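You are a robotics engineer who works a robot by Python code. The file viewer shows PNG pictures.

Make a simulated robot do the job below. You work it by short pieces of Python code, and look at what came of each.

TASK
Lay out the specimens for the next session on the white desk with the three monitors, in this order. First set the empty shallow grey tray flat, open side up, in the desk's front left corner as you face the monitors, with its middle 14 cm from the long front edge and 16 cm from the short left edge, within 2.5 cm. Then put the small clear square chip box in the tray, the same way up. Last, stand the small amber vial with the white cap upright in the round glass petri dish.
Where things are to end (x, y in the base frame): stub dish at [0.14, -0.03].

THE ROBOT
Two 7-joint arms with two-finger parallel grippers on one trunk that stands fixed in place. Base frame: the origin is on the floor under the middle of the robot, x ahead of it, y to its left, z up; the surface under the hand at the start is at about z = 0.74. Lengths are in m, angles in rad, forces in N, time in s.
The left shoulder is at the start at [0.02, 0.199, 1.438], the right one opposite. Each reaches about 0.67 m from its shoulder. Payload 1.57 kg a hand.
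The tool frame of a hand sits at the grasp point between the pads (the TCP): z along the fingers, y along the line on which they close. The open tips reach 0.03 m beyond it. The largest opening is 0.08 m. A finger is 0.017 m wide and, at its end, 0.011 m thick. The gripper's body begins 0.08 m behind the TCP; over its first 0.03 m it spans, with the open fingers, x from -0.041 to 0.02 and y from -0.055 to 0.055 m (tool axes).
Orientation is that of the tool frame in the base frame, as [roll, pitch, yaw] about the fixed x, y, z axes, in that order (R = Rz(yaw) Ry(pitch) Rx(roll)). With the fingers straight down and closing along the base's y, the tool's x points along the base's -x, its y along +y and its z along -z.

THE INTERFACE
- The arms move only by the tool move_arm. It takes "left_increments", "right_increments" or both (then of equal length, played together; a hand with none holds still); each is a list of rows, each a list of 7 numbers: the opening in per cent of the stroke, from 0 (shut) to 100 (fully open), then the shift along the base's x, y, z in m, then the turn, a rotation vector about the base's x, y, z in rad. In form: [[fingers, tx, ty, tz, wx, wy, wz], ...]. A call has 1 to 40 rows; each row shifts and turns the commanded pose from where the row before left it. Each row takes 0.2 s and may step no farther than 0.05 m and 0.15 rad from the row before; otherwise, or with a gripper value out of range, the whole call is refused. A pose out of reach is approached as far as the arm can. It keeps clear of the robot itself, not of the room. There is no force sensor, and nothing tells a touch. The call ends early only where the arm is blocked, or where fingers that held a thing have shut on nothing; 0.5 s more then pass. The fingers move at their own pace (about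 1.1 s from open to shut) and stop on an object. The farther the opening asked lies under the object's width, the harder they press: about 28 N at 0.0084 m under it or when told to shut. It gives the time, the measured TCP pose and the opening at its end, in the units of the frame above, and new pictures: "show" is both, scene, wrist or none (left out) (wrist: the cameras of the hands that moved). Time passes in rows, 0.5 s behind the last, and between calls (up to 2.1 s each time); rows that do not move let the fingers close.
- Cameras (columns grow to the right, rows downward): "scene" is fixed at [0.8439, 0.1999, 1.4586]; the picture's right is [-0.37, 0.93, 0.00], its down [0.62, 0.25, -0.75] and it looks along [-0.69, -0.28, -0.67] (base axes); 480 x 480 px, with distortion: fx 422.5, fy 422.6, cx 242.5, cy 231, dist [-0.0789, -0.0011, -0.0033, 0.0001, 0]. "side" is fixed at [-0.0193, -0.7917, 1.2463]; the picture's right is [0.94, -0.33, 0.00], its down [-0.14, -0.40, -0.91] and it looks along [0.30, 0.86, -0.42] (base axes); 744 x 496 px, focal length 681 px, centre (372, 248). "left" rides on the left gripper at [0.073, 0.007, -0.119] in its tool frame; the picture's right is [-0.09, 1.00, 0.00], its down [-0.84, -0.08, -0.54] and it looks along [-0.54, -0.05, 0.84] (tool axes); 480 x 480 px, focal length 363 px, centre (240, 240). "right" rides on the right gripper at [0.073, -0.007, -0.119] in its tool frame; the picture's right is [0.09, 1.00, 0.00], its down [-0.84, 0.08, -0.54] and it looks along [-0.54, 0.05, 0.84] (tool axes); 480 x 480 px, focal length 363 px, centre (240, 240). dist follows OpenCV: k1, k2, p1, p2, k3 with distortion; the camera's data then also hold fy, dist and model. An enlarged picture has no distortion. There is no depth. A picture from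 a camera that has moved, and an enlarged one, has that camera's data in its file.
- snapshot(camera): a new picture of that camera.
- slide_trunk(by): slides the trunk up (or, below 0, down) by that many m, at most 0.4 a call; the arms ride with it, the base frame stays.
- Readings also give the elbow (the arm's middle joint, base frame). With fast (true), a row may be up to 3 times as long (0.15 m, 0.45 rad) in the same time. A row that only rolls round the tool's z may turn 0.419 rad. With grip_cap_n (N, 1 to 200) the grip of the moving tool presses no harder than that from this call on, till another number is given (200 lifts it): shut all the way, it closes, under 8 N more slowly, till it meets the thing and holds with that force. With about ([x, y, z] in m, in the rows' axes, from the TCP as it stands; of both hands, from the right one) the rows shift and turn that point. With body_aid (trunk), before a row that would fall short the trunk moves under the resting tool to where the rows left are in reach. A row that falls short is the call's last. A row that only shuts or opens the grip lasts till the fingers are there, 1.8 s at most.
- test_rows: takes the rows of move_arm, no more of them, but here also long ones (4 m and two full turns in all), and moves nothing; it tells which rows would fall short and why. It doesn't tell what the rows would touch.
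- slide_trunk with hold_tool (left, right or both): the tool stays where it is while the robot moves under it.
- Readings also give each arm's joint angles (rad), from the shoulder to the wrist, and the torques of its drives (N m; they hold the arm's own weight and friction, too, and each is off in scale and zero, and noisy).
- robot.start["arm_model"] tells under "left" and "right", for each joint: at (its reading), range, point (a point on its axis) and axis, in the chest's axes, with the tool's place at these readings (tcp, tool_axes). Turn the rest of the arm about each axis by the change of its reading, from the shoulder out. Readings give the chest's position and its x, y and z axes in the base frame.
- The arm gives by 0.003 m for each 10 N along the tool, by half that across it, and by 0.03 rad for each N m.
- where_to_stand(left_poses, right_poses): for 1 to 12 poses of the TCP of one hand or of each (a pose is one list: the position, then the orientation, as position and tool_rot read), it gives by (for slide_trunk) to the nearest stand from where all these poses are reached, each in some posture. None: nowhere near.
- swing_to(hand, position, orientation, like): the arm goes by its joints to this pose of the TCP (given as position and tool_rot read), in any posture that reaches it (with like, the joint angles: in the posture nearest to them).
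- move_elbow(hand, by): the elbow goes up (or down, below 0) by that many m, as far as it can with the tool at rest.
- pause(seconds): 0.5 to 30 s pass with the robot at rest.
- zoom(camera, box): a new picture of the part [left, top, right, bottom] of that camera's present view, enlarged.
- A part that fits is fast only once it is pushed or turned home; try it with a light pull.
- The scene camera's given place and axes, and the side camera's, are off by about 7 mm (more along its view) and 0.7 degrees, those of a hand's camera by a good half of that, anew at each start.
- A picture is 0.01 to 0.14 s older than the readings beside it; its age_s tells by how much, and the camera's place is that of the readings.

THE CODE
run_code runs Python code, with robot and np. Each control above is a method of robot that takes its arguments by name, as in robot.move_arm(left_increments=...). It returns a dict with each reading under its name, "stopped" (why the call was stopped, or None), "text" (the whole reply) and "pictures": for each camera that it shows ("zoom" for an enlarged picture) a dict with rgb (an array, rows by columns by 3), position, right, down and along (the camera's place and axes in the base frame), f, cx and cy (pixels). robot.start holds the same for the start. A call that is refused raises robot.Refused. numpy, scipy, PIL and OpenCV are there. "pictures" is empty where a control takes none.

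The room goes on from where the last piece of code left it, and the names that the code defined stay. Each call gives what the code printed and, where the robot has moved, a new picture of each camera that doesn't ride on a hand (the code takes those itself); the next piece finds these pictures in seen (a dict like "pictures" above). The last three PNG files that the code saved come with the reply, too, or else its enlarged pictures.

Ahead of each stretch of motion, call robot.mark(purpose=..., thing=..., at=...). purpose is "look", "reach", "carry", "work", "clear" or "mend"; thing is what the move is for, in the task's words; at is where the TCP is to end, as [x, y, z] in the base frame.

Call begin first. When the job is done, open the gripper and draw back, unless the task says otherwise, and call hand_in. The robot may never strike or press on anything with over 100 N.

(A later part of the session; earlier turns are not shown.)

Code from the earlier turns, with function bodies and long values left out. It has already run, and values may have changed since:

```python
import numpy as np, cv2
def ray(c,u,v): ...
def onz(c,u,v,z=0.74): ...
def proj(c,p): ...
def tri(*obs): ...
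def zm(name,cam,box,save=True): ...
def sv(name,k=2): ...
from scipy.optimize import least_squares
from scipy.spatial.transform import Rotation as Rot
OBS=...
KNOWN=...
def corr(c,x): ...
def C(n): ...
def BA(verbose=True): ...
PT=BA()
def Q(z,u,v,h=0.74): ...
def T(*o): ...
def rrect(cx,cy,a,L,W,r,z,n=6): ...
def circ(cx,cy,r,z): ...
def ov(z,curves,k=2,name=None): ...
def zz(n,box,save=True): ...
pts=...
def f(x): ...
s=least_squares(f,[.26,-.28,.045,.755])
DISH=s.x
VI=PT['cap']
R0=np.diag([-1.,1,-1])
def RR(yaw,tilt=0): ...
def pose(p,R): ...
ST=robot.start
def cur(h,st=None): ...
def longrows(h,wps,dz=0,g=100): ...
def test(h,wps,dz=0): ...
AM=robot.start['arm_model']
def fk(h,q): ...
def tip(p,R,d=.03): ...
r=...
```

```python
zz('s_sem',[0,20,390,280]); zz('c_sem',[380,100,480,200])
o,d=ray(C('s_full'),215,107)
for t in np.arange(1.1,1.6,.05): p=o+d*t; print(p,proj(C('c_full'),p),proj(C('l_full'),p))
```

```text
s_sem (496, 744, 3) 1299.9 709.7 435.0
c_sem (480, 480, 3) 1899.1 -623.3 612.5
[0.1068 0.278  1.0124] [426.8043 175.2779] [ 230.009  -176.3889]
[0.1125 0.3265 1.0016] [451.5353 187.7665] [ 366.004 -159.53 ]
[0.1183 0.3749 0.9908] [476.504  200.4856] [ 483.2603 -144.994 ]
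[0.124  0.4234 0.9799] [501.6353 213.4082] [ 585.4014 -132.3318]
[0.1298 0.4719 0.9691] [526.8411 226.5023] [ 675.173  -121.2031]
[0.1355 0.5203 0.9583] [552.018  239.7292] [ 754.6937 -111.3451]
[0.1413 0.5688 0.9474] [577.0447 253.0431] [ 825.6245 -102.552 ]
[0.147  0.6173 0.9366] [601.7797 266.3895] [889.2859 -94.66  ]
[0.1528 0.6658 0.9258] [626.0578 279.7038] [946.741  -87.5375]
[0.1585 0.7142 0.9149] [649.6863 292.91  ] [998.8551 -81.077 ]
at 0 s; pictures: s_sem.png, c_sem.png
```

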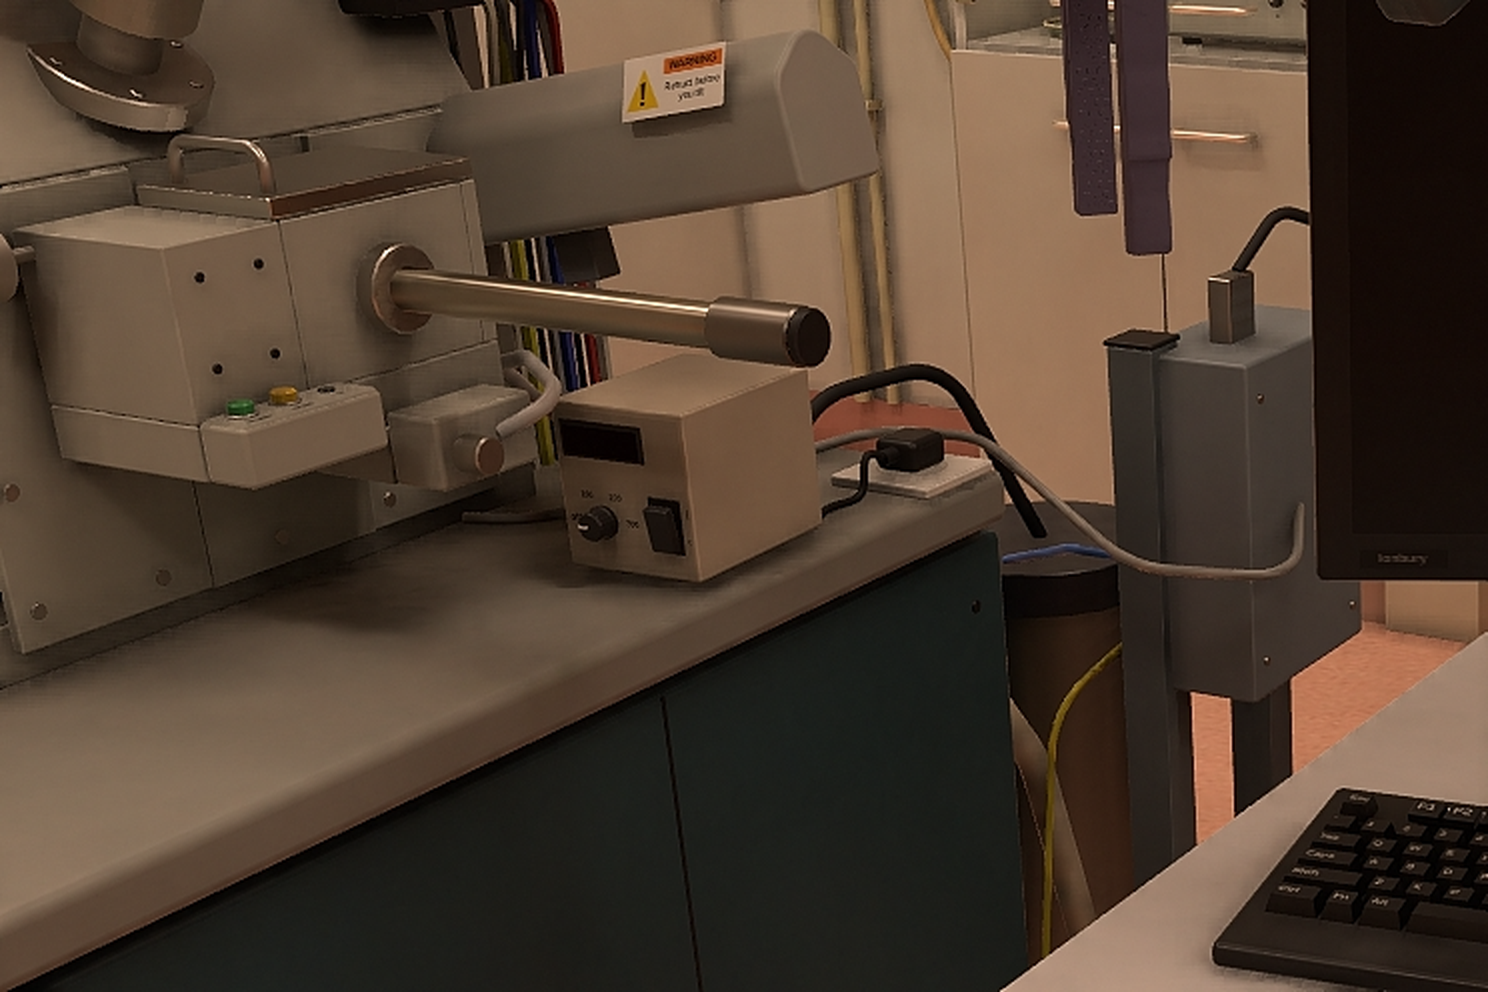

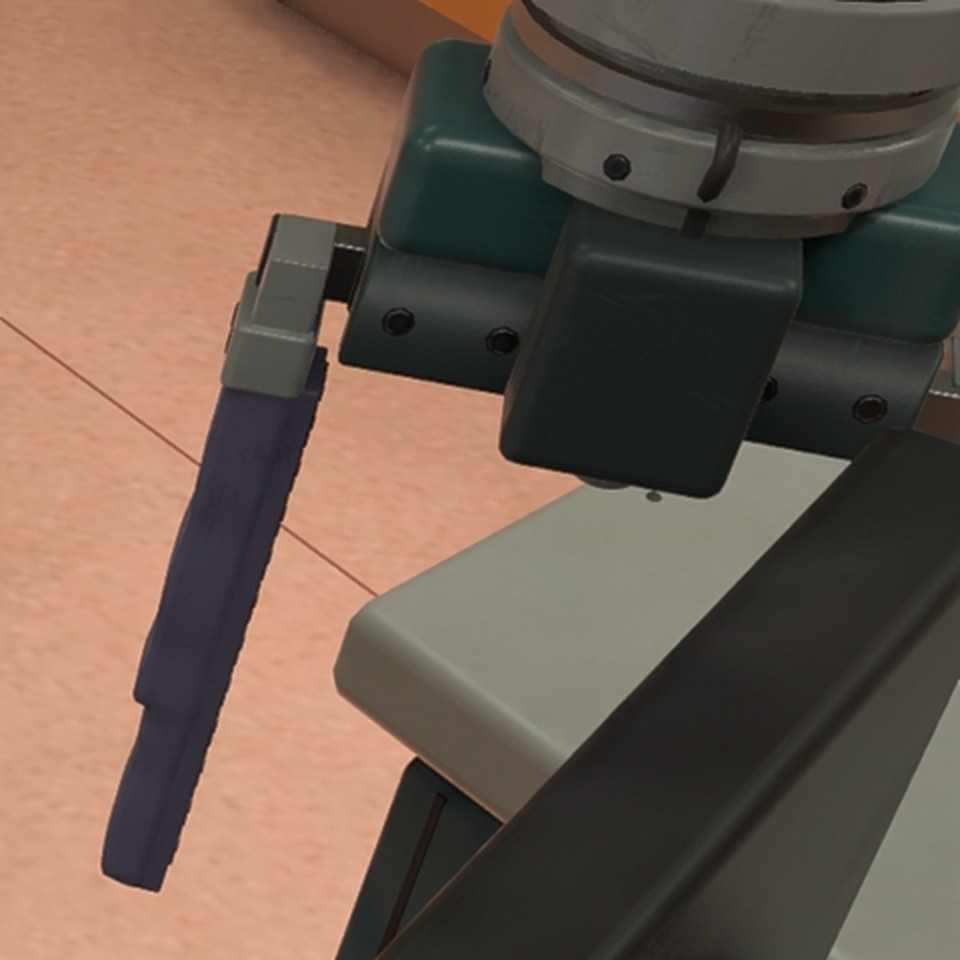

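```python
for h in(.70,.72,.74,.76,.78,.8):
    a=Q('s_sem',0,915,h);b=Q('s_sem',995,478,h);c=Q('c_sem',365,615,h);e=Q('c_sem',565,760,h)
    print(h,[round(p[1]-p[0],3) for p in(a,b,c,e)], 'chamber',Q('s_sem',20,652,h),Q('s_sem',375,530,h))
# rod: both ends at the same height
for h in(.92,.94,.96,.98):
    a=Q('s_sem',395,288,h);b=Q('s_sem',810,336,h);print(h,a,b,np.linalg.norm(a-b), 'lock front',Q('s_sem',165,247,h+.03),Q('s_sem',15,232,h+.03))
```

```text
0.7 [np.float64(0.811), np.float64(0.807), np.float64(0.778), np.float64(0.781)] chamber [-0.3208  0.944   0.7   ] [-0.1146  1.1457  0.7   ]
0.72 [np.float64(0.754), np.float64(0.75), np.float64(0.74), np.float64(0.743)] chamber [-0.3099  0.881   0.72  ] [-0.1112  1.0755  0.72  ]
0.74 [np.float64(0.696), np.float64(0.693), np.float64(0.702), np.float64(0.705)] chamber [-0.2989  0.8181  0.74  ] [-0.1077  1.0052  0.74  ]
0.76 [np.float64(0.639), np.float64(0.635), np.float64(0.665), np.float64(0.667)] chamber [-0.288   0.7552  0.76  ] [-0.1043  0.935   0.76  ]
0.78 [np.float64(0.582), np.float64(0.578), np.float64(0.627), np.float64(0.63)] chamber [-0.2771  0.6923  0.78  ] [-0.1009  0.8648  0.78  ]
0.8 [np.float64(0.524), np.float64(0.521), np.float64(0.589), np.float64(0.592)] chamber [-0.2661  0.6294  0.8   ] [-0.0974  0.7945  0.8   ]
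0.92 [-0.0685  0.8899  0.92  ] [0.149  0.6836 0.92  ] 0.2998312605111206 lock front [-0.1903  0.8994  0.95  ] [-0.278   0.9765  0.95  ]
0.94 [-0.0656  0.7884  0.94  ] [0.1388 0.5945 0.94  ] 0.2816986867233586 lock front [-0.179   0.7871  0.97  ] [-0.2608  0.8591  0.97  ]
0.96 [-0.0627  0.6869  0.96  ] [0.1286 0.5055 0.96  ] 0.2635661129355962 lock front [-0.1676  0.6749  0.99  ] [-0.2436  0.7417  0.99  ]
0.98 [-0.0597  0.5854  0.98  ] [0.1184 0.4165 0.98  ] 0.24543353914783383 lock front [-0.1563  0.5626  1.01  ] [-0.2264  0.6244  1.01  ]
at 0 s; pictures: none, as the robot has not moved
```

```python
def sh(r): return 'ok' if r['text'].startswith('every') else r['text'][27:120]
for dz in(.16,.18,.19,.2):
  for tilt,yaw in((20,45),(25,45)):
    r=test('right',[tip([.43,-.299,.78],RR(25,tilt)),tip([.43,-.299,.744],RR(25,tilt)),tip([.42,-.29,.79],RR(25,tilt)),tip([.1425,-.0265,.775],RR(yaw,tilt)),tip([.1425,-.0265,.744],RR(yaw,tilt)),tip([.1425,-.0265,.78],RR(yaw,tilt)),tip([.4,-.18,.83],RR(0,35))],dz)
    print('tray',dz,tilt,yaw,sh(r))
  for tilt,yaw,y2 in((0,27,45),(0,-63,-45),(15,-63,-45),(20,-63,-45),(25,-63,-45),(20,27,45)):
    r=test('left',[tip([.1585,.11,.79],RR(yaw,tilt)),tip([.1585,.11,.745],RR(yaw,tilt)),tip([.1585,.11,.78],RR(yaw,tilt)),tip([.1425,-.0265,.78],RR(y2,tilt)),tip([.1425,-.0265,.748],RR(y2,tilt)),tip([.1425,-.0265,.785],RR(y2,tilt)),tip([.18,.14,.83],RR(y2,tilt))],dz)
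    print('box',dz,tilt,yaw,y2,sh(r))
  for tilt,yaw,y2 in((30,0,-15),(40,0,-15)):
    r=test('right',[tip([.47,-.1815,.81],RR(yaw,tilt),.018),tip([.4976,-.1815,.765],RR(yaw,tilt),.018),tip([.49,-.1815,.81],RR(yaw,tilt),.018),tip([.27,-.27,.81],RR(y2,tilt),.018),tip([.27,-.27,.767],RR(y2,tilt),.018)],dz)
    print('vial',dz,tilt,yaw,y2,sh(r))
```

```text
tray 0.16 20 45 : row 2 (row 2: the arm is stretched; short by 0.018 m and 0.0 rad; another posture of the ar
tray 0.16 25 45 : row 2 (row 2: the arm is stretched; short by 0.011 m and 0.0 rad; another posture of the ar
box 0.16 0 27 45 ok
box 0.16 0 -63 -45 ok
box 0.16 15 -63 -45 ok
box 0.16 20 -63 -45 ok
box 0.16 25 -63 -45 ok
box 0.16 20 27 45 ok
vial 0.16 30 0 -15 : row 2, 3, 4, 5 (row 2: the arm is stretched; short by 0.02 m and 0.0 rad; another posture o
vial 0.16 40 0 -15 : row 2 (row 2: the arm is stretched; short by 0.011 m and 0.0 rad; another posture of the ar
tray 0.18 20 45 ok
tray 0.18 25 45 ok
box 0.18 0 27 45 ok
box 0.18 0 -63 -45 ok
box 0.18 15 -63 -45 ok
box 0.18 20 -63 -45 ok
box 0.18 25 -63 -45 ok
box 0.18 20 27 45  row 7 (row 7: the arm would meet the robot's body; short by 0.082 m and 0.0 rad; another pos
vial 0.18 30 0 -15 : row 2 (row 2: the arm is stretched; short by 0.006 m and 0.0 rad; another posture of the ar
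vial 0.18 40 0 -15 ok
tray 0.19 20 45 ok
tray 0.19 25 45 ok
box 0.19 0 27 45 ok
box 0.19 0 -63 -45 ok
box 0.19 15 -63 -45 ok
box 0.19 20 -63 -45 ok
box 0.19 25 -63 -45 ok
box 0.19 20 27 45  row 7 (row 7: the arm would meet the robot's body; short by 0.119 m and 0.0 rad; another pos
vial 0.19 30 0 -15 ok
vial 0.19 40 0 -15 ok
tray 0.2 20 45 ok
tray 0.2 25 45 ok
box 0.2 0 27 45  row 6, 7 (row 6: the arm would meet the robot's body; short by 0.005 m and 0.0 rad; another 
box 0.2 0 -63 -45  row 6, 7 (row 6: the arm would meet the robot's body; short by 0.005 m and 0.0 rad; another 
box 0.2 15 -63 -45  row 6, 7 (row 6: the arm would meet the robot's body; short by 0.003 m and 0.0 rad; another 
box 0.2 20 -63 -45 ok
box 0.2 25 -63 -45 ok
box 0.2 20 27 45  row 7 (row 7: the arm would meet the robot's body; short by 0.138 m and 0.0 rad; another pos
vial 0.2 30 0 -15 ok
vial 0.2 40 0 -15 ok
at 0 s; pictures: scene, side
```

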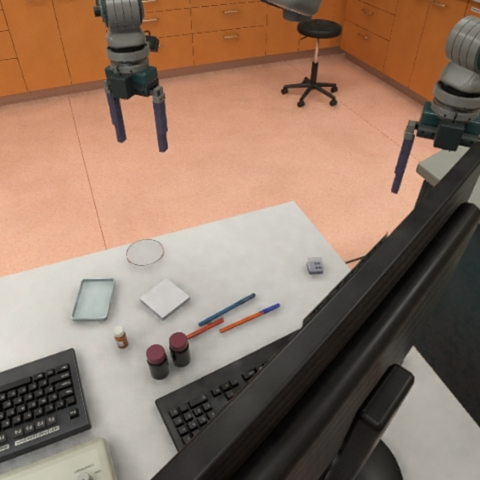

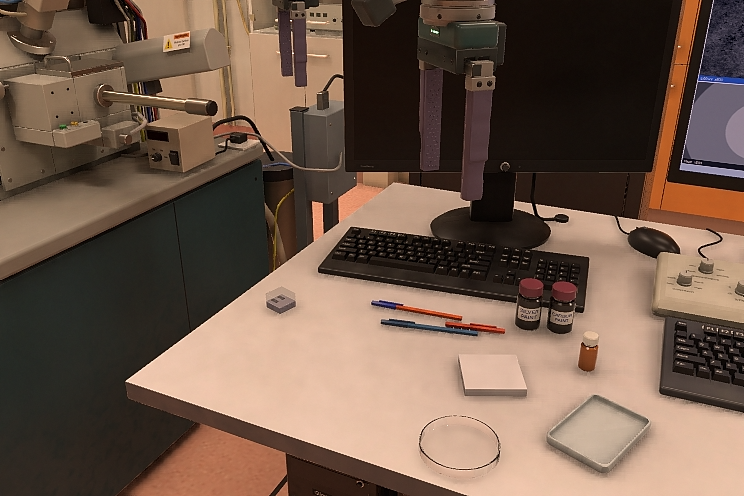

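```python
from scipy.spatial.transform import Slerp
def path(p0,R0_,wps,R1,n,g,rot=(0,1),blend=.03):
    """polyline with rounded corners, eased in and out; rotation over the given part of the way"""
    P=[np.array(p0,float)]+[np.array(w,float) for w in wps];D=[P[0]]
    for i in range(1,len(P)-1):
        a,b,c=P[i-1],P[i],P[i+1];la,lc=np.linalg.norm(b-a),np.linalg.norm(c-b)
        s=b+(a-b)/la*min(blend,la*.5);e=b+(c-b)/lc*min(blend,lc*.5)
        D+=[(1-t)**2*s+2*t*(1-t)*b+t*t*e for t in np.linspace(0,1,12)]
    D=np.array(D+[P[-1]]);S=np.r_[0,np.cumsum(np.linalg.norm(np.diff(D,axis=0),axis=1))]
    t=np.linspace(0,1,n+1);u=t*t*(3-2*t)
    X=np.array([np.interp(u*S[-1],S,D[:,k]) for k in range(3)]).T
    w=np.clip((t-rot[0])/(rot[1]-rot[0]),0,1);w=w*w*(3-2*w)
    rv=Rot.from_matrix(R1@R0_.T).as_rotvec()
    gs=g if hasattr(g,'__len__') else [g]*n
    rows=[[float(gs[i])]+list(map(float,X[i+1]-X[i]))+list(map(float,rv*(w[i+1]-w[i]))) for i in range(n)]
    A=np.array(rows);print('rows',n,'max step',np.linalg.norm(A[:,1:4],axis=1).max().round(3),np.linalg.norm(A[:,4:],axis=1).max().round(3))
    return rows
def do(**k):
    global ST
    ST=robot.move_arm(**k);print(ST['stopped']);print(ST['text']);return ST
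TC=np.array([.4299,-.2989]);Rt=RR(25,20);ax=np.array([np.cos(np.radians(25)),np.sin(np.radians(25))])
hov=tip([*(TC+.001*ax),.768],Rt)[0]
robot.mark(purpose='reach',thing='shallow grey tray',at=list(map(float,tip([*(TC+.002*ax),.7448],Rt)[0])))
ST=robot.slide_trunk(by=-0.2);print(ST['text'])
p,R=cur('right')
rows=path(p,R,[hov+[-.02,0,.025],hov],Rt,10,100,rot=(0,.85))
r=robot.test_rows(right_increments=rows);print(r['text'])
if r['text'].startswith('every'):
    do(right_increments=rows);print(hov)
    zz('r_h1',[0,0,480,480],False)
    cu=[rrect(*TC,np.radians(25),.11,.075,.008,.752)]
    ov('r_h1',cu)
```

```text
clock: 3.0
left_position: [0.2294, 0.2701, 0.8777]
left_tool_rot: [-3.141, 0.0, -3.141]
left_width: 0.08
left_joint angles: [0.049, 1.038, -0.473, 2.136, 0.908, -1.55, 0.717]
left_joint torques: [3.31, 3.56, 2.62, 1.92, -0.05, 0.01, -0.09]
left_elbow: [0.0499, 0.4, 1.1071]
right_position: [0.2568, -0.2349, 0.8696]
right_tool_rot: [-3.141, 0.0, -3.139]
right_width: 0.08
right_joint angles: [0.206, 0.824, -0.559, 2.03, 0.805, -1.679, 0.707]
right_joint torques: [3.96, 2.85, 2.54, 2.08, -0.08, 0.09, -0.02]
right_elbow: [0.0786, -0.3657, 1.0736]
trunk travel left (down, up): [-0.613, 0.627]
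chest position: [0.0006, -0.0013, 1.2384]
chest axes: [[1.0, 0.0, 0.0], [0.0, 1.0, 0.0], [0.0, 0.0, 1.0]]
rows 10 max step 0.029 0.097
every row is in reach
None
clock: 5.4
left_position: [0.2293, 0.27, 0.8772]
left_tool_rot: [-3.141, 0.0, -3.141]
left_width: 0.08
left_joint angles: [0.049, 1.037, -0.473, 2.135, 0.908, -1.548, 0.717]
left_joint torques: [3.87, 3.92, 2.95, 2.09, 0.07, -0.03, -0.08]
left_elbow: [0.0499, 0.4, 1.1071]
right_position: [0.4235, -0.3021, 0.797]
right_tool_rot: [3.139, 0.351, -2.71]
right_width: 0.08
right_joint angles: [0.578, 0.579, -0.595, 0.883, 0.976, -0.958, -0.496]
right_joint torques: [6.95, 3.87, 1.9, 2.69, 0.01, 0.26, 0.03]
right_elbow: [0.1529, -0.3188, 1.0785]
right joints allow a turn about the tool's z of: [4.363, -2.618]
trunk travel left (down, up): [-0.613, 0.627]
chest position: [0.0006, -0.0013, 1.2383]
chest axes: [[1.0, 0.0, 0.0], [0.0, 1.0, 0.0001], [0.0, -0.0001, 1.0]]
[ 0.4215 -0.3028  0.7962]
r_h1 (480, 480, 3) 363.4 240.0 240.0
at 5 s; pictures: scene, side, r_h1.png
```

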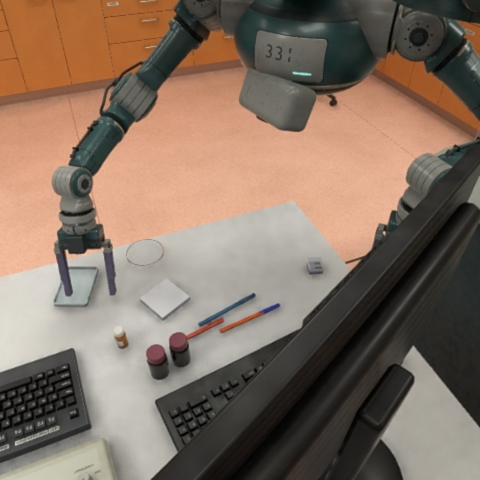

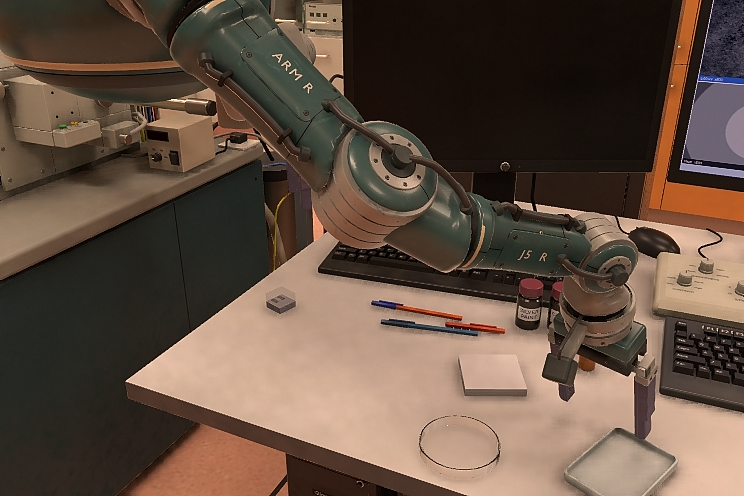

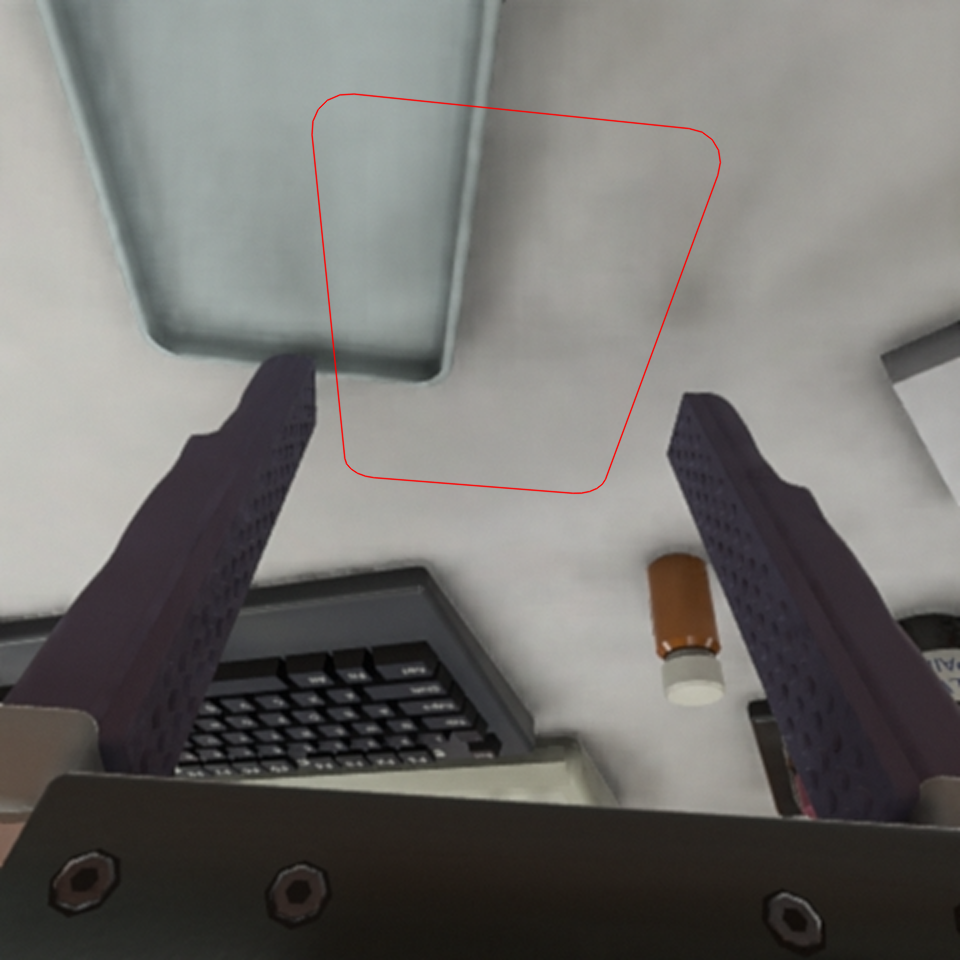

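```python
zz('s_t3',[555,406,690,496]); zz('c_t3',[35,245,115,325]); zz('r_t3',[0,0,270,270])
```

```text
s_t3 (496, 744, 3) 3755.1 -1008.5 -870.8
c_t3 (480, 480, 3) 2397.7 1208.9 -75.7
r_t3 (480, 480, 3) 646.1 426.7 426.7
at 5 s; pictures: s_t3.png, c_t3.png, r_t3.png
```

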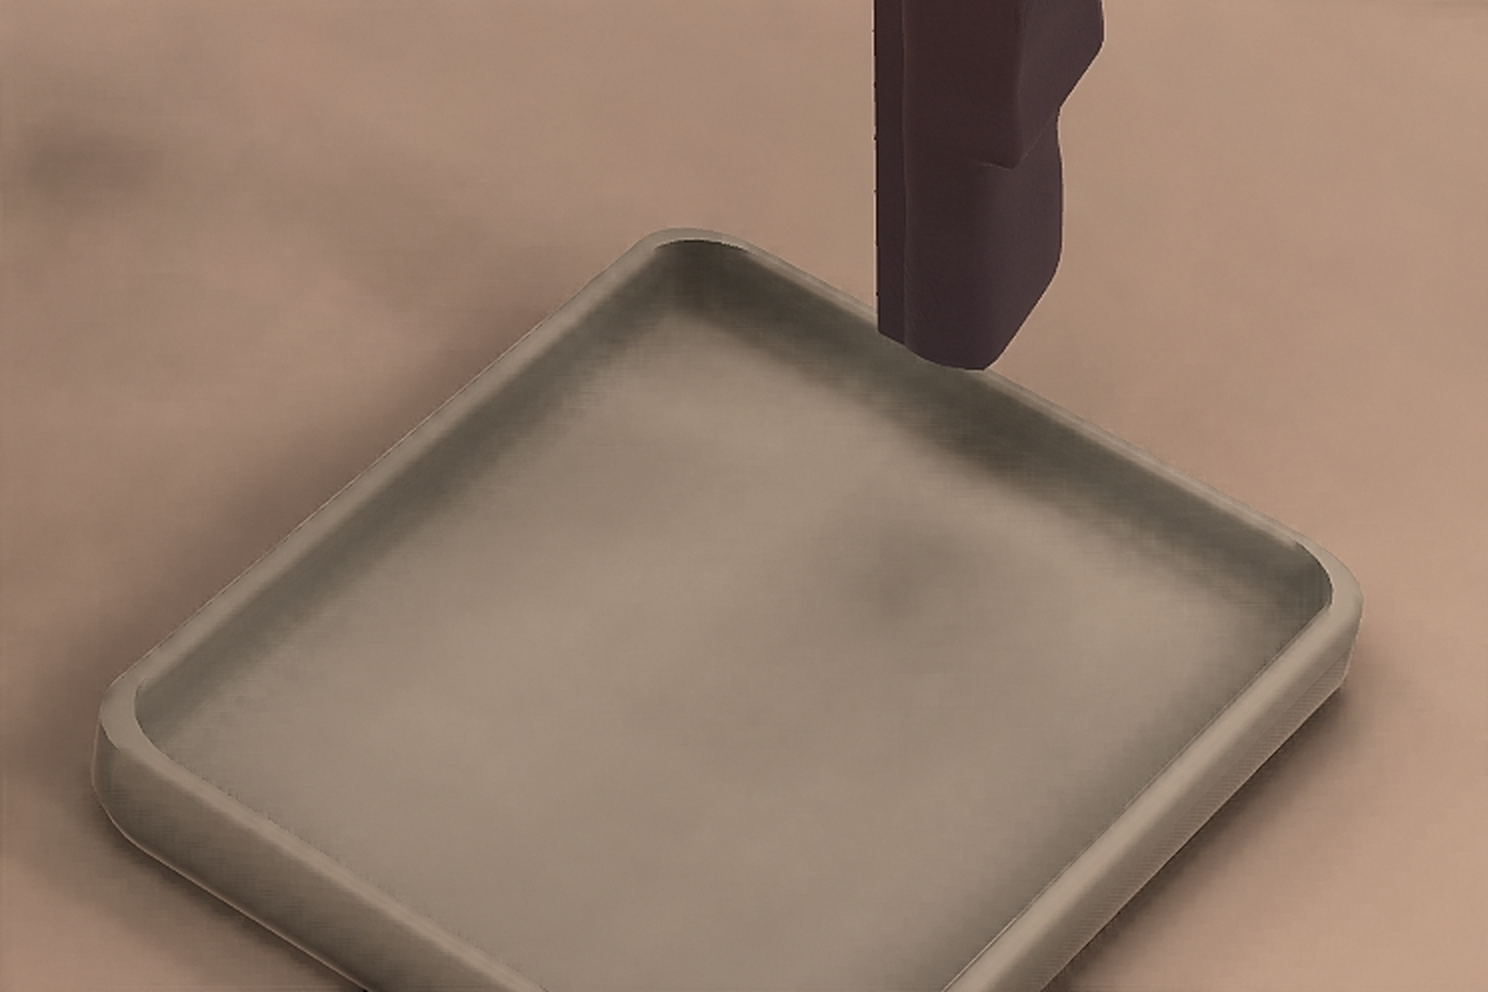

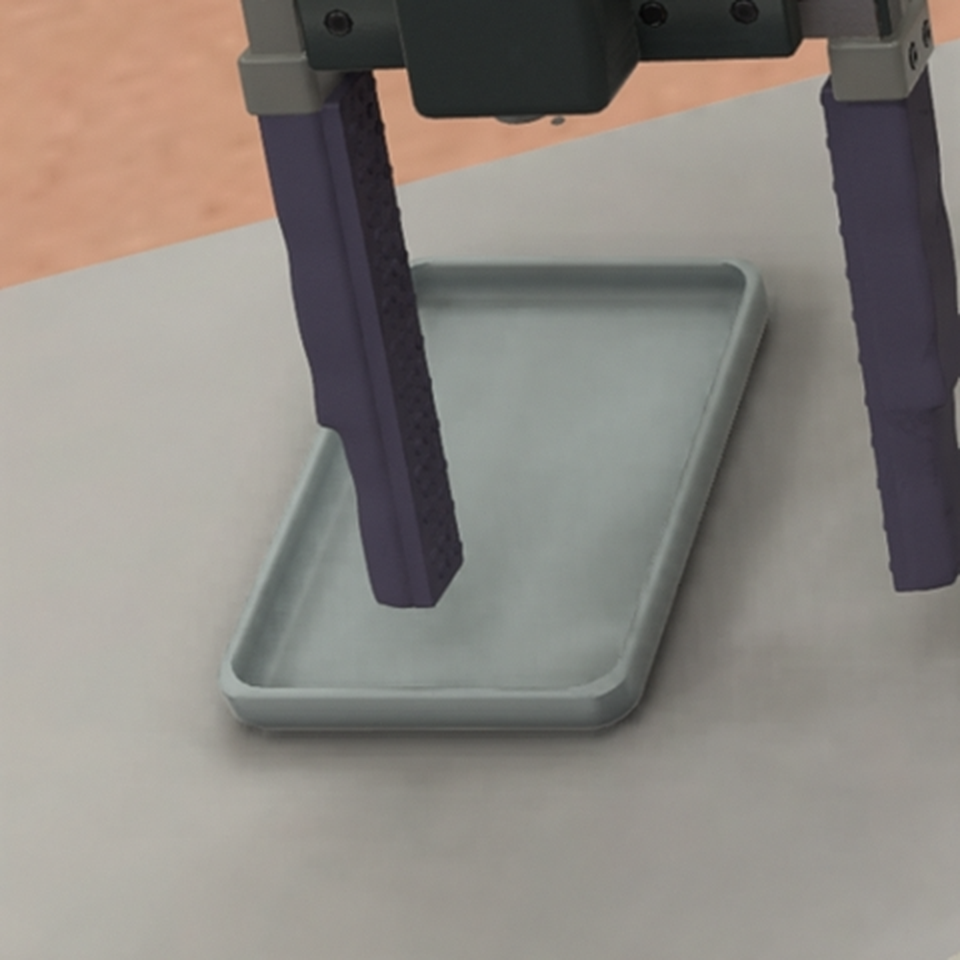

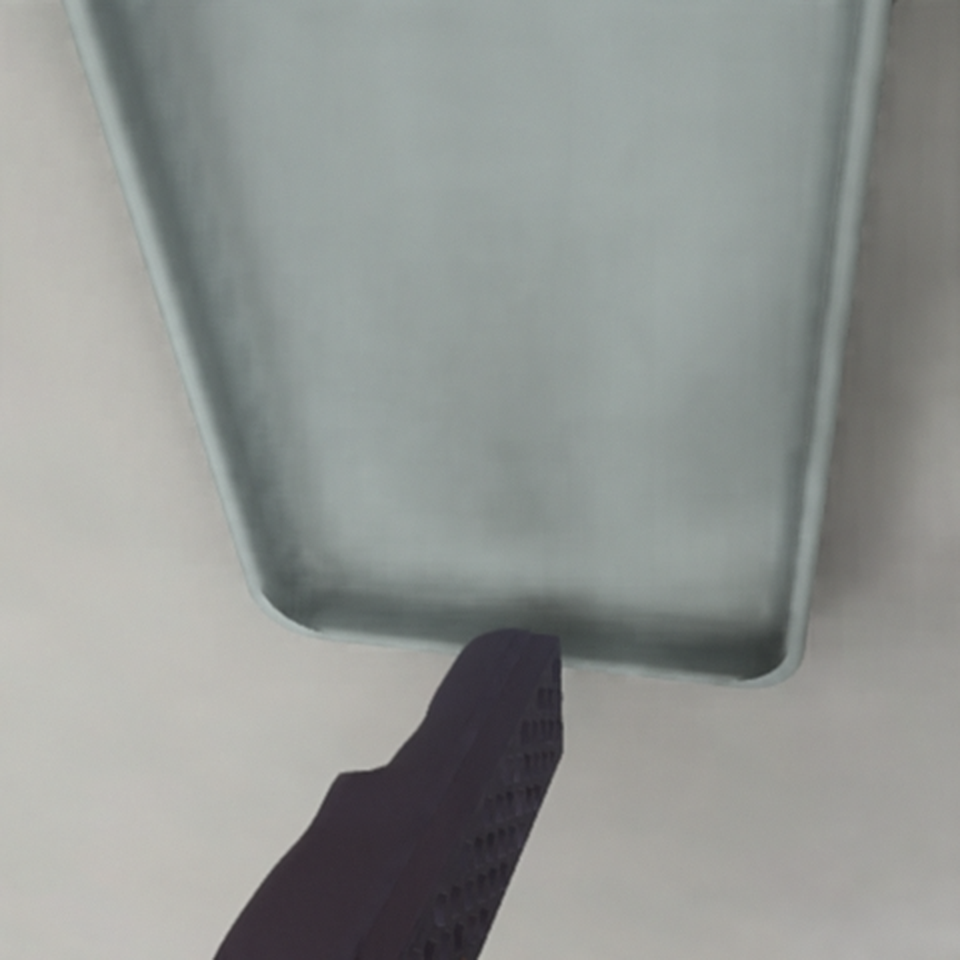

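```python
p,R=cur('right')
for n,(sx,sy) in dict(h1=(1,-1),h2=(-1,-1),h3=(1,1),h4=(-1,1)).items():
    KNOWN[n]=p+R@np.array([sx*.0085,sy*.04,.03]); print(n,proj(C('r_h1'),KNOWN[n])*2,proj(C('c_t3'),KNOWN[n])*2,proj(C('s_t3'),KNOWN[n])*2)
print(proj(C('r_h1'),PT['cap'])*2,proj(C('r_h1'),PT['padD'])*2)
OBS['h1']=[('r_t3',558,636),('c_t3',463,563),('s_t3',878,331)]
OBS['h2']=[('r_t3',563,752),('c_t3',434,606)]
OBS['h3']=[('r_h1',684,394)]
OBS['h4']=[('r_h1',668,453),('c_t3',894,590)]
OBS['cap'].append(('r_h1',695,691));OBS['padD'].append(('r_h1',894,386))
PT=BA()
def sdf(p,x,L=.11,W=.075,r=.008):
    d=p[:2]-x[:2];c,s=np.cos(x[2]),np.sin(x[2]);q=np.abs([c*d[0]+s*d[1],-s*d[0]+c*d[1]])-[L/2-r,W/2-r]
    return np.linalg.norm(np.maximum(q,0))+min(max(q),0)-r
E={'r_t3':[(78,0),(172,300),(248,560),(400,640),(680,677),(800,620),(835,300),(868,0)],
   'c_t3':[(450,261),(700,261),(730,350),(645,620),(300,693),(560,693),(250,620),(315,470)],
   's_t3':[(600,292),(200,630),(830,293),(1250,517),(1290,657),(1000,955),(220,815),(480,968)]}
for z,pts in E.items():
    s=least_squares(lambda x:[sdf(Q(z,u,v,.752),x)+.0013 for u,v in pts],[.42,-.355,.45]);print(z,s.x,np.degrees(s.x[2]),s.fun)
```

```text
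h1 [307.9478 356.7666] [470.5005 556.8972] [867.3959 340.6613]
h2 [310.3047 425.9623] [439.2292 605.1582] [953.2774 217.9105]
h3 [672.6116 389.6943] [913.7663 542.4484] [137.5575 -28.2429]
h4 [655.2512 455.5332] [890.7084 590.2684] [ 225.0055 -139.3119]
[691.5    698.5994] [886.8907 389.6498]
padA [ 0.3198 -0.1835  0.7504] [-0.2  0.2] [ 0.1 -0. ] [-0.1  0. ]
padB [ 0.3461 -0.1123  0.7505] [ 0.5 -0.1] [-0.1 -0.2] [0.3 0.2]
padC [ 0.4166 -0.1382  0.7511] [ 0.8 -0.1] [-0.6 -0.2] [0.1 0.2]
padD [ 0.391  -0.2092  0.7506] [-0.5  0.2] [0.1 0.3] [-0.3 -0.4] [-0.2 -0.4]
cap [ 0.497  -0.1822  0.7893] [ 0.8 -0.7] [-0.6  0.1] [0.3 0.9] [0.3 1.7]
ch1 [0.1468 0.1148 0.7517] [0.1 0.1] [ 0.1 -0. ] [-0.  -0.5]
ch2 [0.1501 0.1086 0.7516] [0.1 0.1] [0.1 0. ] [ 0.  -0.3]
ch3 [0.1582 0.1208 0.7516] [-0.2 -0. ] [0.2 0.1] [-0.3 -0.2]
ch4 [0.1614 0.1146 0.7517] [0.  0.1] [0.2 0.1] [-0.1 -0.4]
corner [-0.0709 -0.0096  0.7387] [-0.2  0.2] [-0.2 -0.2]
oclip [0.3281 0.0369 0.751 ] [-0.6 -0.7] [0.3 0.5] [-0.2 -0.2] [-0.1  0.4]
bclip [ 0.3245 -0.0166  0.7505] [-0.9  0.4] [0.3 0.7] [-0.2  0.5] [0.4 0.1]
bclip2 [0.2927 0.0042 0.7509] [0.1 0.4] [-0.  0.] [-0.2 -0.1] [-0.1 -0.2]
oend [ 0.3975 -0.0196  0.7445] [-0.1 -0.4] [-0.4  0.8] [-1.2 -0.9] [-0.8  0.2]
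rend [ 0.3687 -0.0258  0.7438] [ 0.2 -0.1] [0.1 0.2] [ 0.6 -0.8] [-0.3 -0.7]
kC [0.35   0.1893 0.7639] [ 0.  -0.4] [ 0.3 -0.2]
kCtrl [0.4694 0.0732 0.7632] [ 0.2 -0.1] [0.2 0.1]
farcorner [0.5318 0.5915 0.7391] [ 0.  -0.2] [ 0.1 -0.1]
f1 [ 0.2665 -0.2751  1.0398] [0.3 0.1]
f2 [ 0.25   -0.2753  1.0392] [ 0.4 -0.2]
f3 [ 0.2661 -0.1938  1.039 ] [-0.6 -0.1] [-0.2 -0.1]
f4 [ 0.2492 -0.1945  1.0396] [0.1 0. ]
g1 [0.2217 0.3091 1.0469] [0.  0.3]
g2 [0.2385 0.3091 1.0469] [0.1 0.3]
h1 [ 0.4432 -0.3377  0.7655] [ 0.2 -0.2] [ 0.2 -0.3] [ 0.2 -0.1]
h2 [ 0.4566 -0.3313  0.7713] [-0.2  0.3] [0.4 0.1]
h3 [ 0.4089 -0.264   0.7667] [-0.3 -0.4]
h4 [ 0.4224 -0.2576  0.7717] [-0.5  0.2] [ 0.1 -0. ]
r [-0.0046 -0.0002  0.0013  0.0047  0.0008 -0.0031]
l [ 0.0009 -0.0026  0.0048  0.002  -0.0029  0.0054]
c [ 0.0005  0.0013  0.0129 -0.0011  0.0047 -0.0094]
s [-0.0013 -0.0059 -0.0006  0.008   0.0073  0.0006]
r_t3 [ 0.4128 -0.3576  0.3991] 22.868295522275144 [-0.001  -0.001  -0.0004 -0.0006  0.0006 -0.0004 -0.0009 -0.0011]
c_t3 [ 0.4138 -0.3563  0.4014] 22.995842356199827 [ 0.     -0.0004 -0.0008 -0.0002 -0.0004  0.     -0.0001 -0.0009]
s_t3 [ 0.4127 -0.3583  0.4   ] 22.91612790350063 [-0.0007 -0.0003  0.0008  0.0003 -0.0005 -0.0005  0.0008  0.0003]
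at 5 s; pictures: none, as the robot has not moved
```

```python
TC=np.array([.4128,-.3576]);TY=22.9;Rt=RR(TY,20);ax=np.array([np.cos(np.radians(TY)),np.sin(np.radians(TY))])
hov=tip([*(TC+.001*ax),.761],Rt)[0]
robot.mark(purpose='reach',thing='shallow grey tray',at=list(map(float,tip([*(TC+.002*ax),.7445],Rt)[0])))
p,R=cur('right')
rows=path(p,R,[hov],Rt,5,100)
r=robot.test_rows(right_increments=rows+[[100,0,0,-.017,0,0,0]]);print(r['text'])
if r['text'].startswith('every'):
    do(right_increments=rows);print(hov)
    zz('r_h2',[100,0,400,300],False)
    cu=[rrect(*TC,np.radians(TY),.11,.075,.008,.7512)]
    ov('r_h2',cu)
    zz('s_t4',[540,386,705,496],False);ov('s_t4',cu)
```

```text
rows 5 max step 0.019 0.01
every row is in reach
None
clock: 6.9
left_position: [0.2293, 0.27, 0.8772]
left_tool_rot: [-3.141, 0.0, -3.141]
left_width: 0.08
left_joint angles: [0.049, 1.037, -0.473, 2.135, 0.908, -1.548, 0.716]
left_joint torques: [3.89, 3.81, 2.84, 2.21, 0.02, -0.05, -0.05]
left_elbow: [0.0499, 0.4, 1.1071]
right_position: [0.4029, -0.3626, 0.7874]
right_tool_rot: [-3.137, 0.349, -2.734]
right_width: 0.08
right_joint angles: [0.56, 0.644, -0.52, 0.728, 1.105, -0.915, -0.728]
right_joint torques: [7.52, 4.78, 2.16, 1.96, 0.12, 0.18, -0.02]
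right_elbow: [0.1436, -0.3312, 1.0806]
right joints allow a turn about the tool's z of: [4.363, -2.269]
trunk travel left (down, up): [-0.613, 0.627]
chest position: [0.0006, -0.0013, 1.2383]
chest axes: [[1.0, 0.0, 0.0], [0.0, 1.0, 0.0], [0.0, 0.0, 1.0]]
[ 0.4043 -0.3612  0.7892]
r_h2 (480, 480, 3) 581.5 224.0 384.0
s_t4 (496, 744, 3) 3072.4 -757.5 -622.3
at 7 s; pictures: scene, side, r_h2.png, s_t4.png
```

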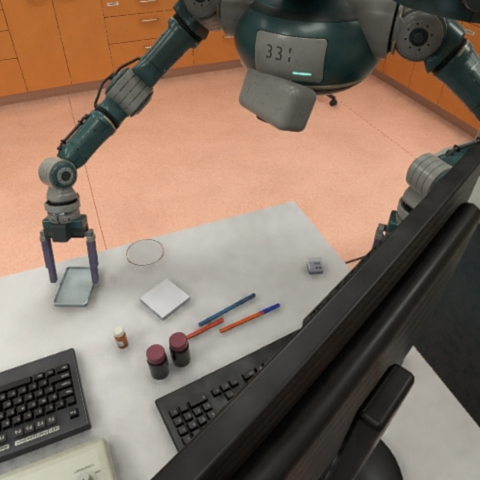

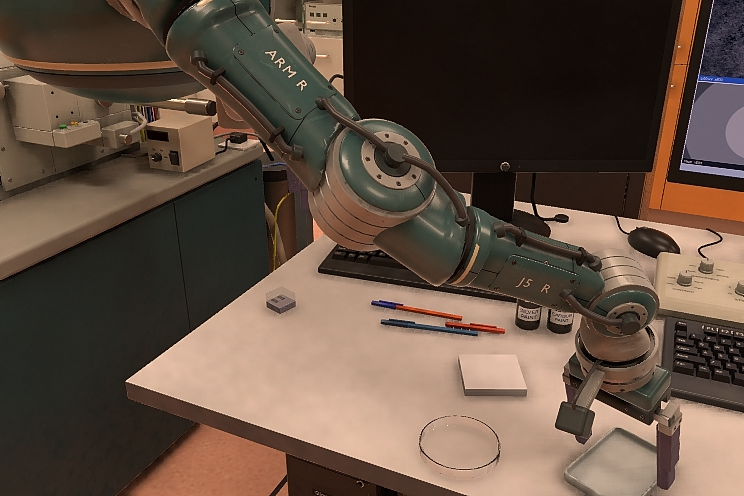

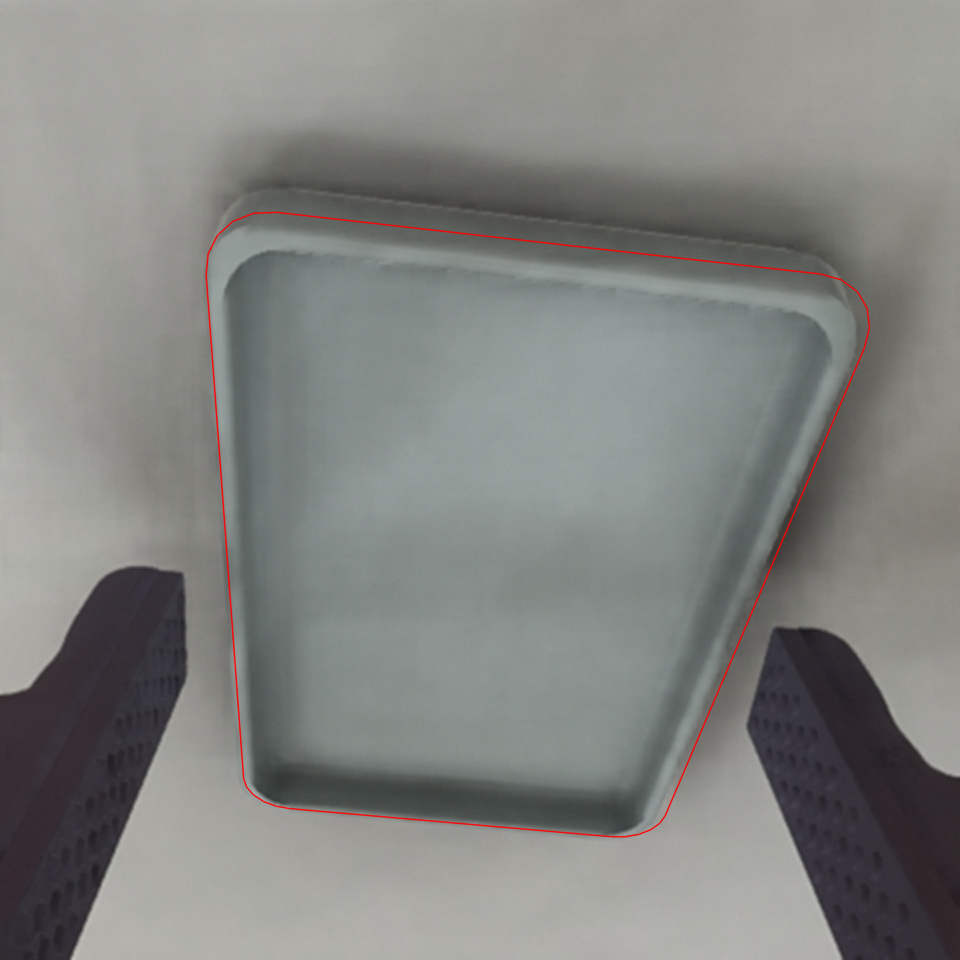

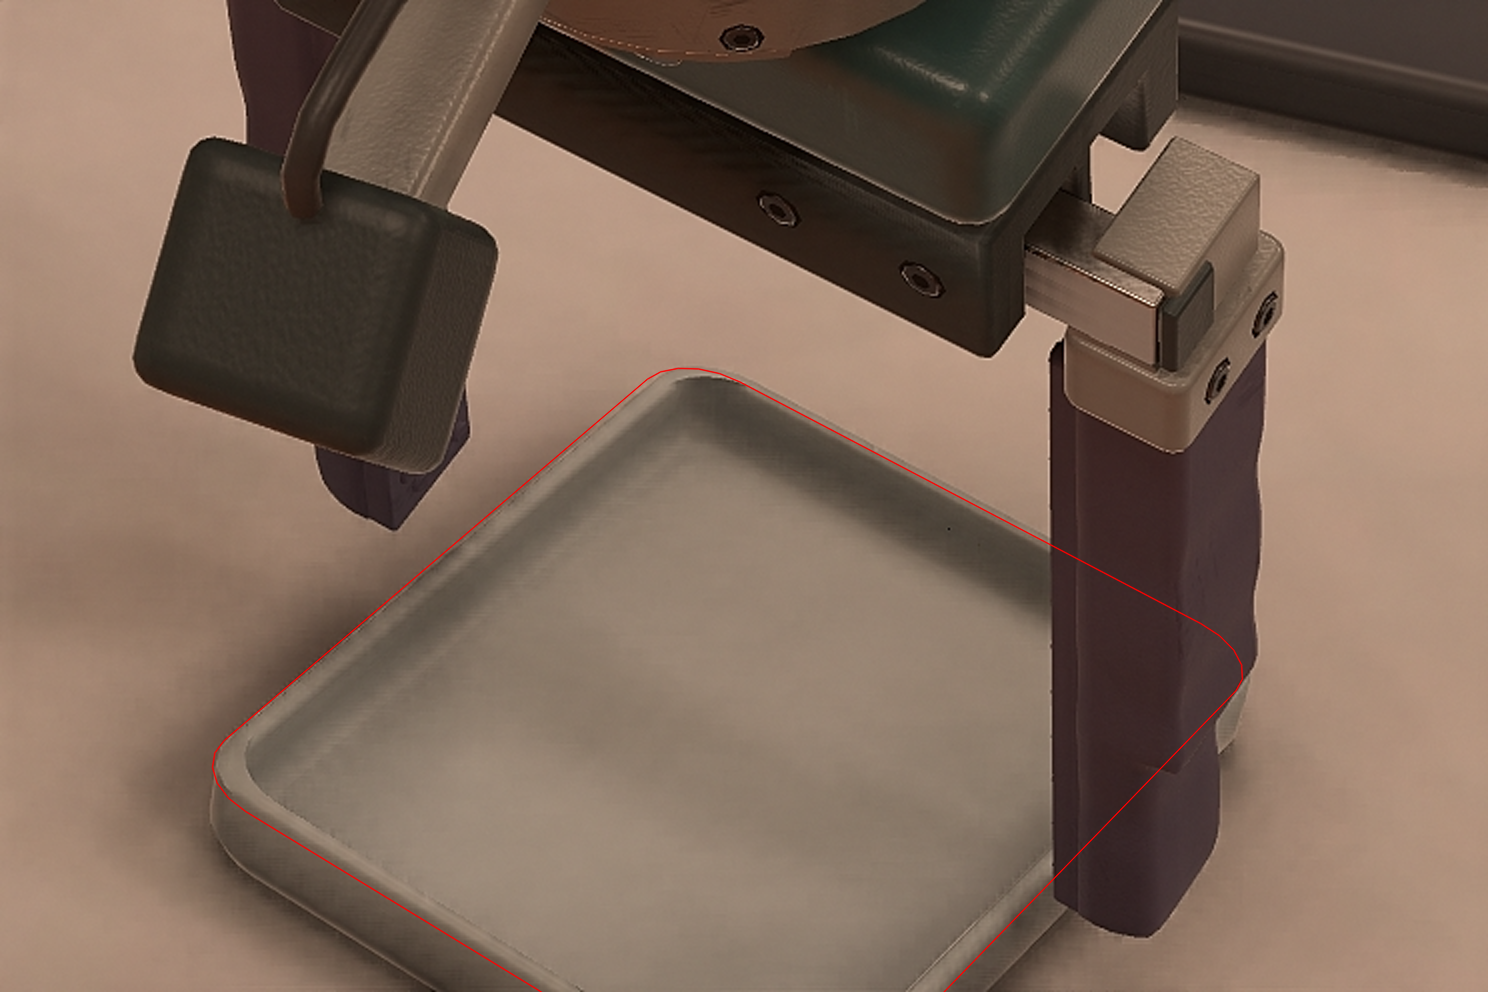

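```python
p,R=cur('right')
g=p+np.r_[.0025*ax,-.0152]
rows=path(p,R,[g],R,3,100)+[[0,0,0,0,0,0,0]]
do(right_increments=rows,grip_cap_n=15);print(g)
zz('r_h3',[100,0,400,330]);zz('c_t5',[35,245,115,325])
```

```text
rows 3 max step 0.007 0.0
None
clock: 8.9
left_position: [0.2294, 0.27, 0.8772]
left_tool_rot: [-3.141, 0.0, -3.141]
left_width: 0.08
left_joint angles: [0.049, 1.037, -0.473, 2.135, 0.908, -1.548, 0.716]
left_joint torques: [3.78, 4.05, 2.84, 2.27, 0.03, -0.06, -0.04]
left_elbow: [0.0499, 0.4, 1.1071]
right_position: [0.4062, -0.3606, 0.7749]
right_tool_rot: [-3.137, 0.347, -2.743]
right_width: 0.0744
right_joint angles: [0.632, 0.564, -0.518, 0.527, 1.117, -0.86, -0.838]
right_joint torques: [7.96, 3.54, 1.47, 2.16, 0.07, 0.26, 0.04]
right_elbow: [0.1609, -0.3171, 1.0848]
right joints allow a turn about the tool's z of: [4.014, -2.094]
trunk travel left (down, up): [-0.613, 0.627]
chest position: [0.0006, -0.0013, 1.2383]
chest axes: [[1.0, 0.0, 0.0], [0.0, 1.0, 0.0], [0.0, 0.0, 1.0]]
[ 0.4052 -0.3616  0.7722]
r_h3 (480, 480, 3) 528.6 225.5 349.1
c_t5 (480, 480, 3) 2397.7 1208.9 -75.7
at 9 s; pictures: scene, side, r_h3.png, c_t5.png
```

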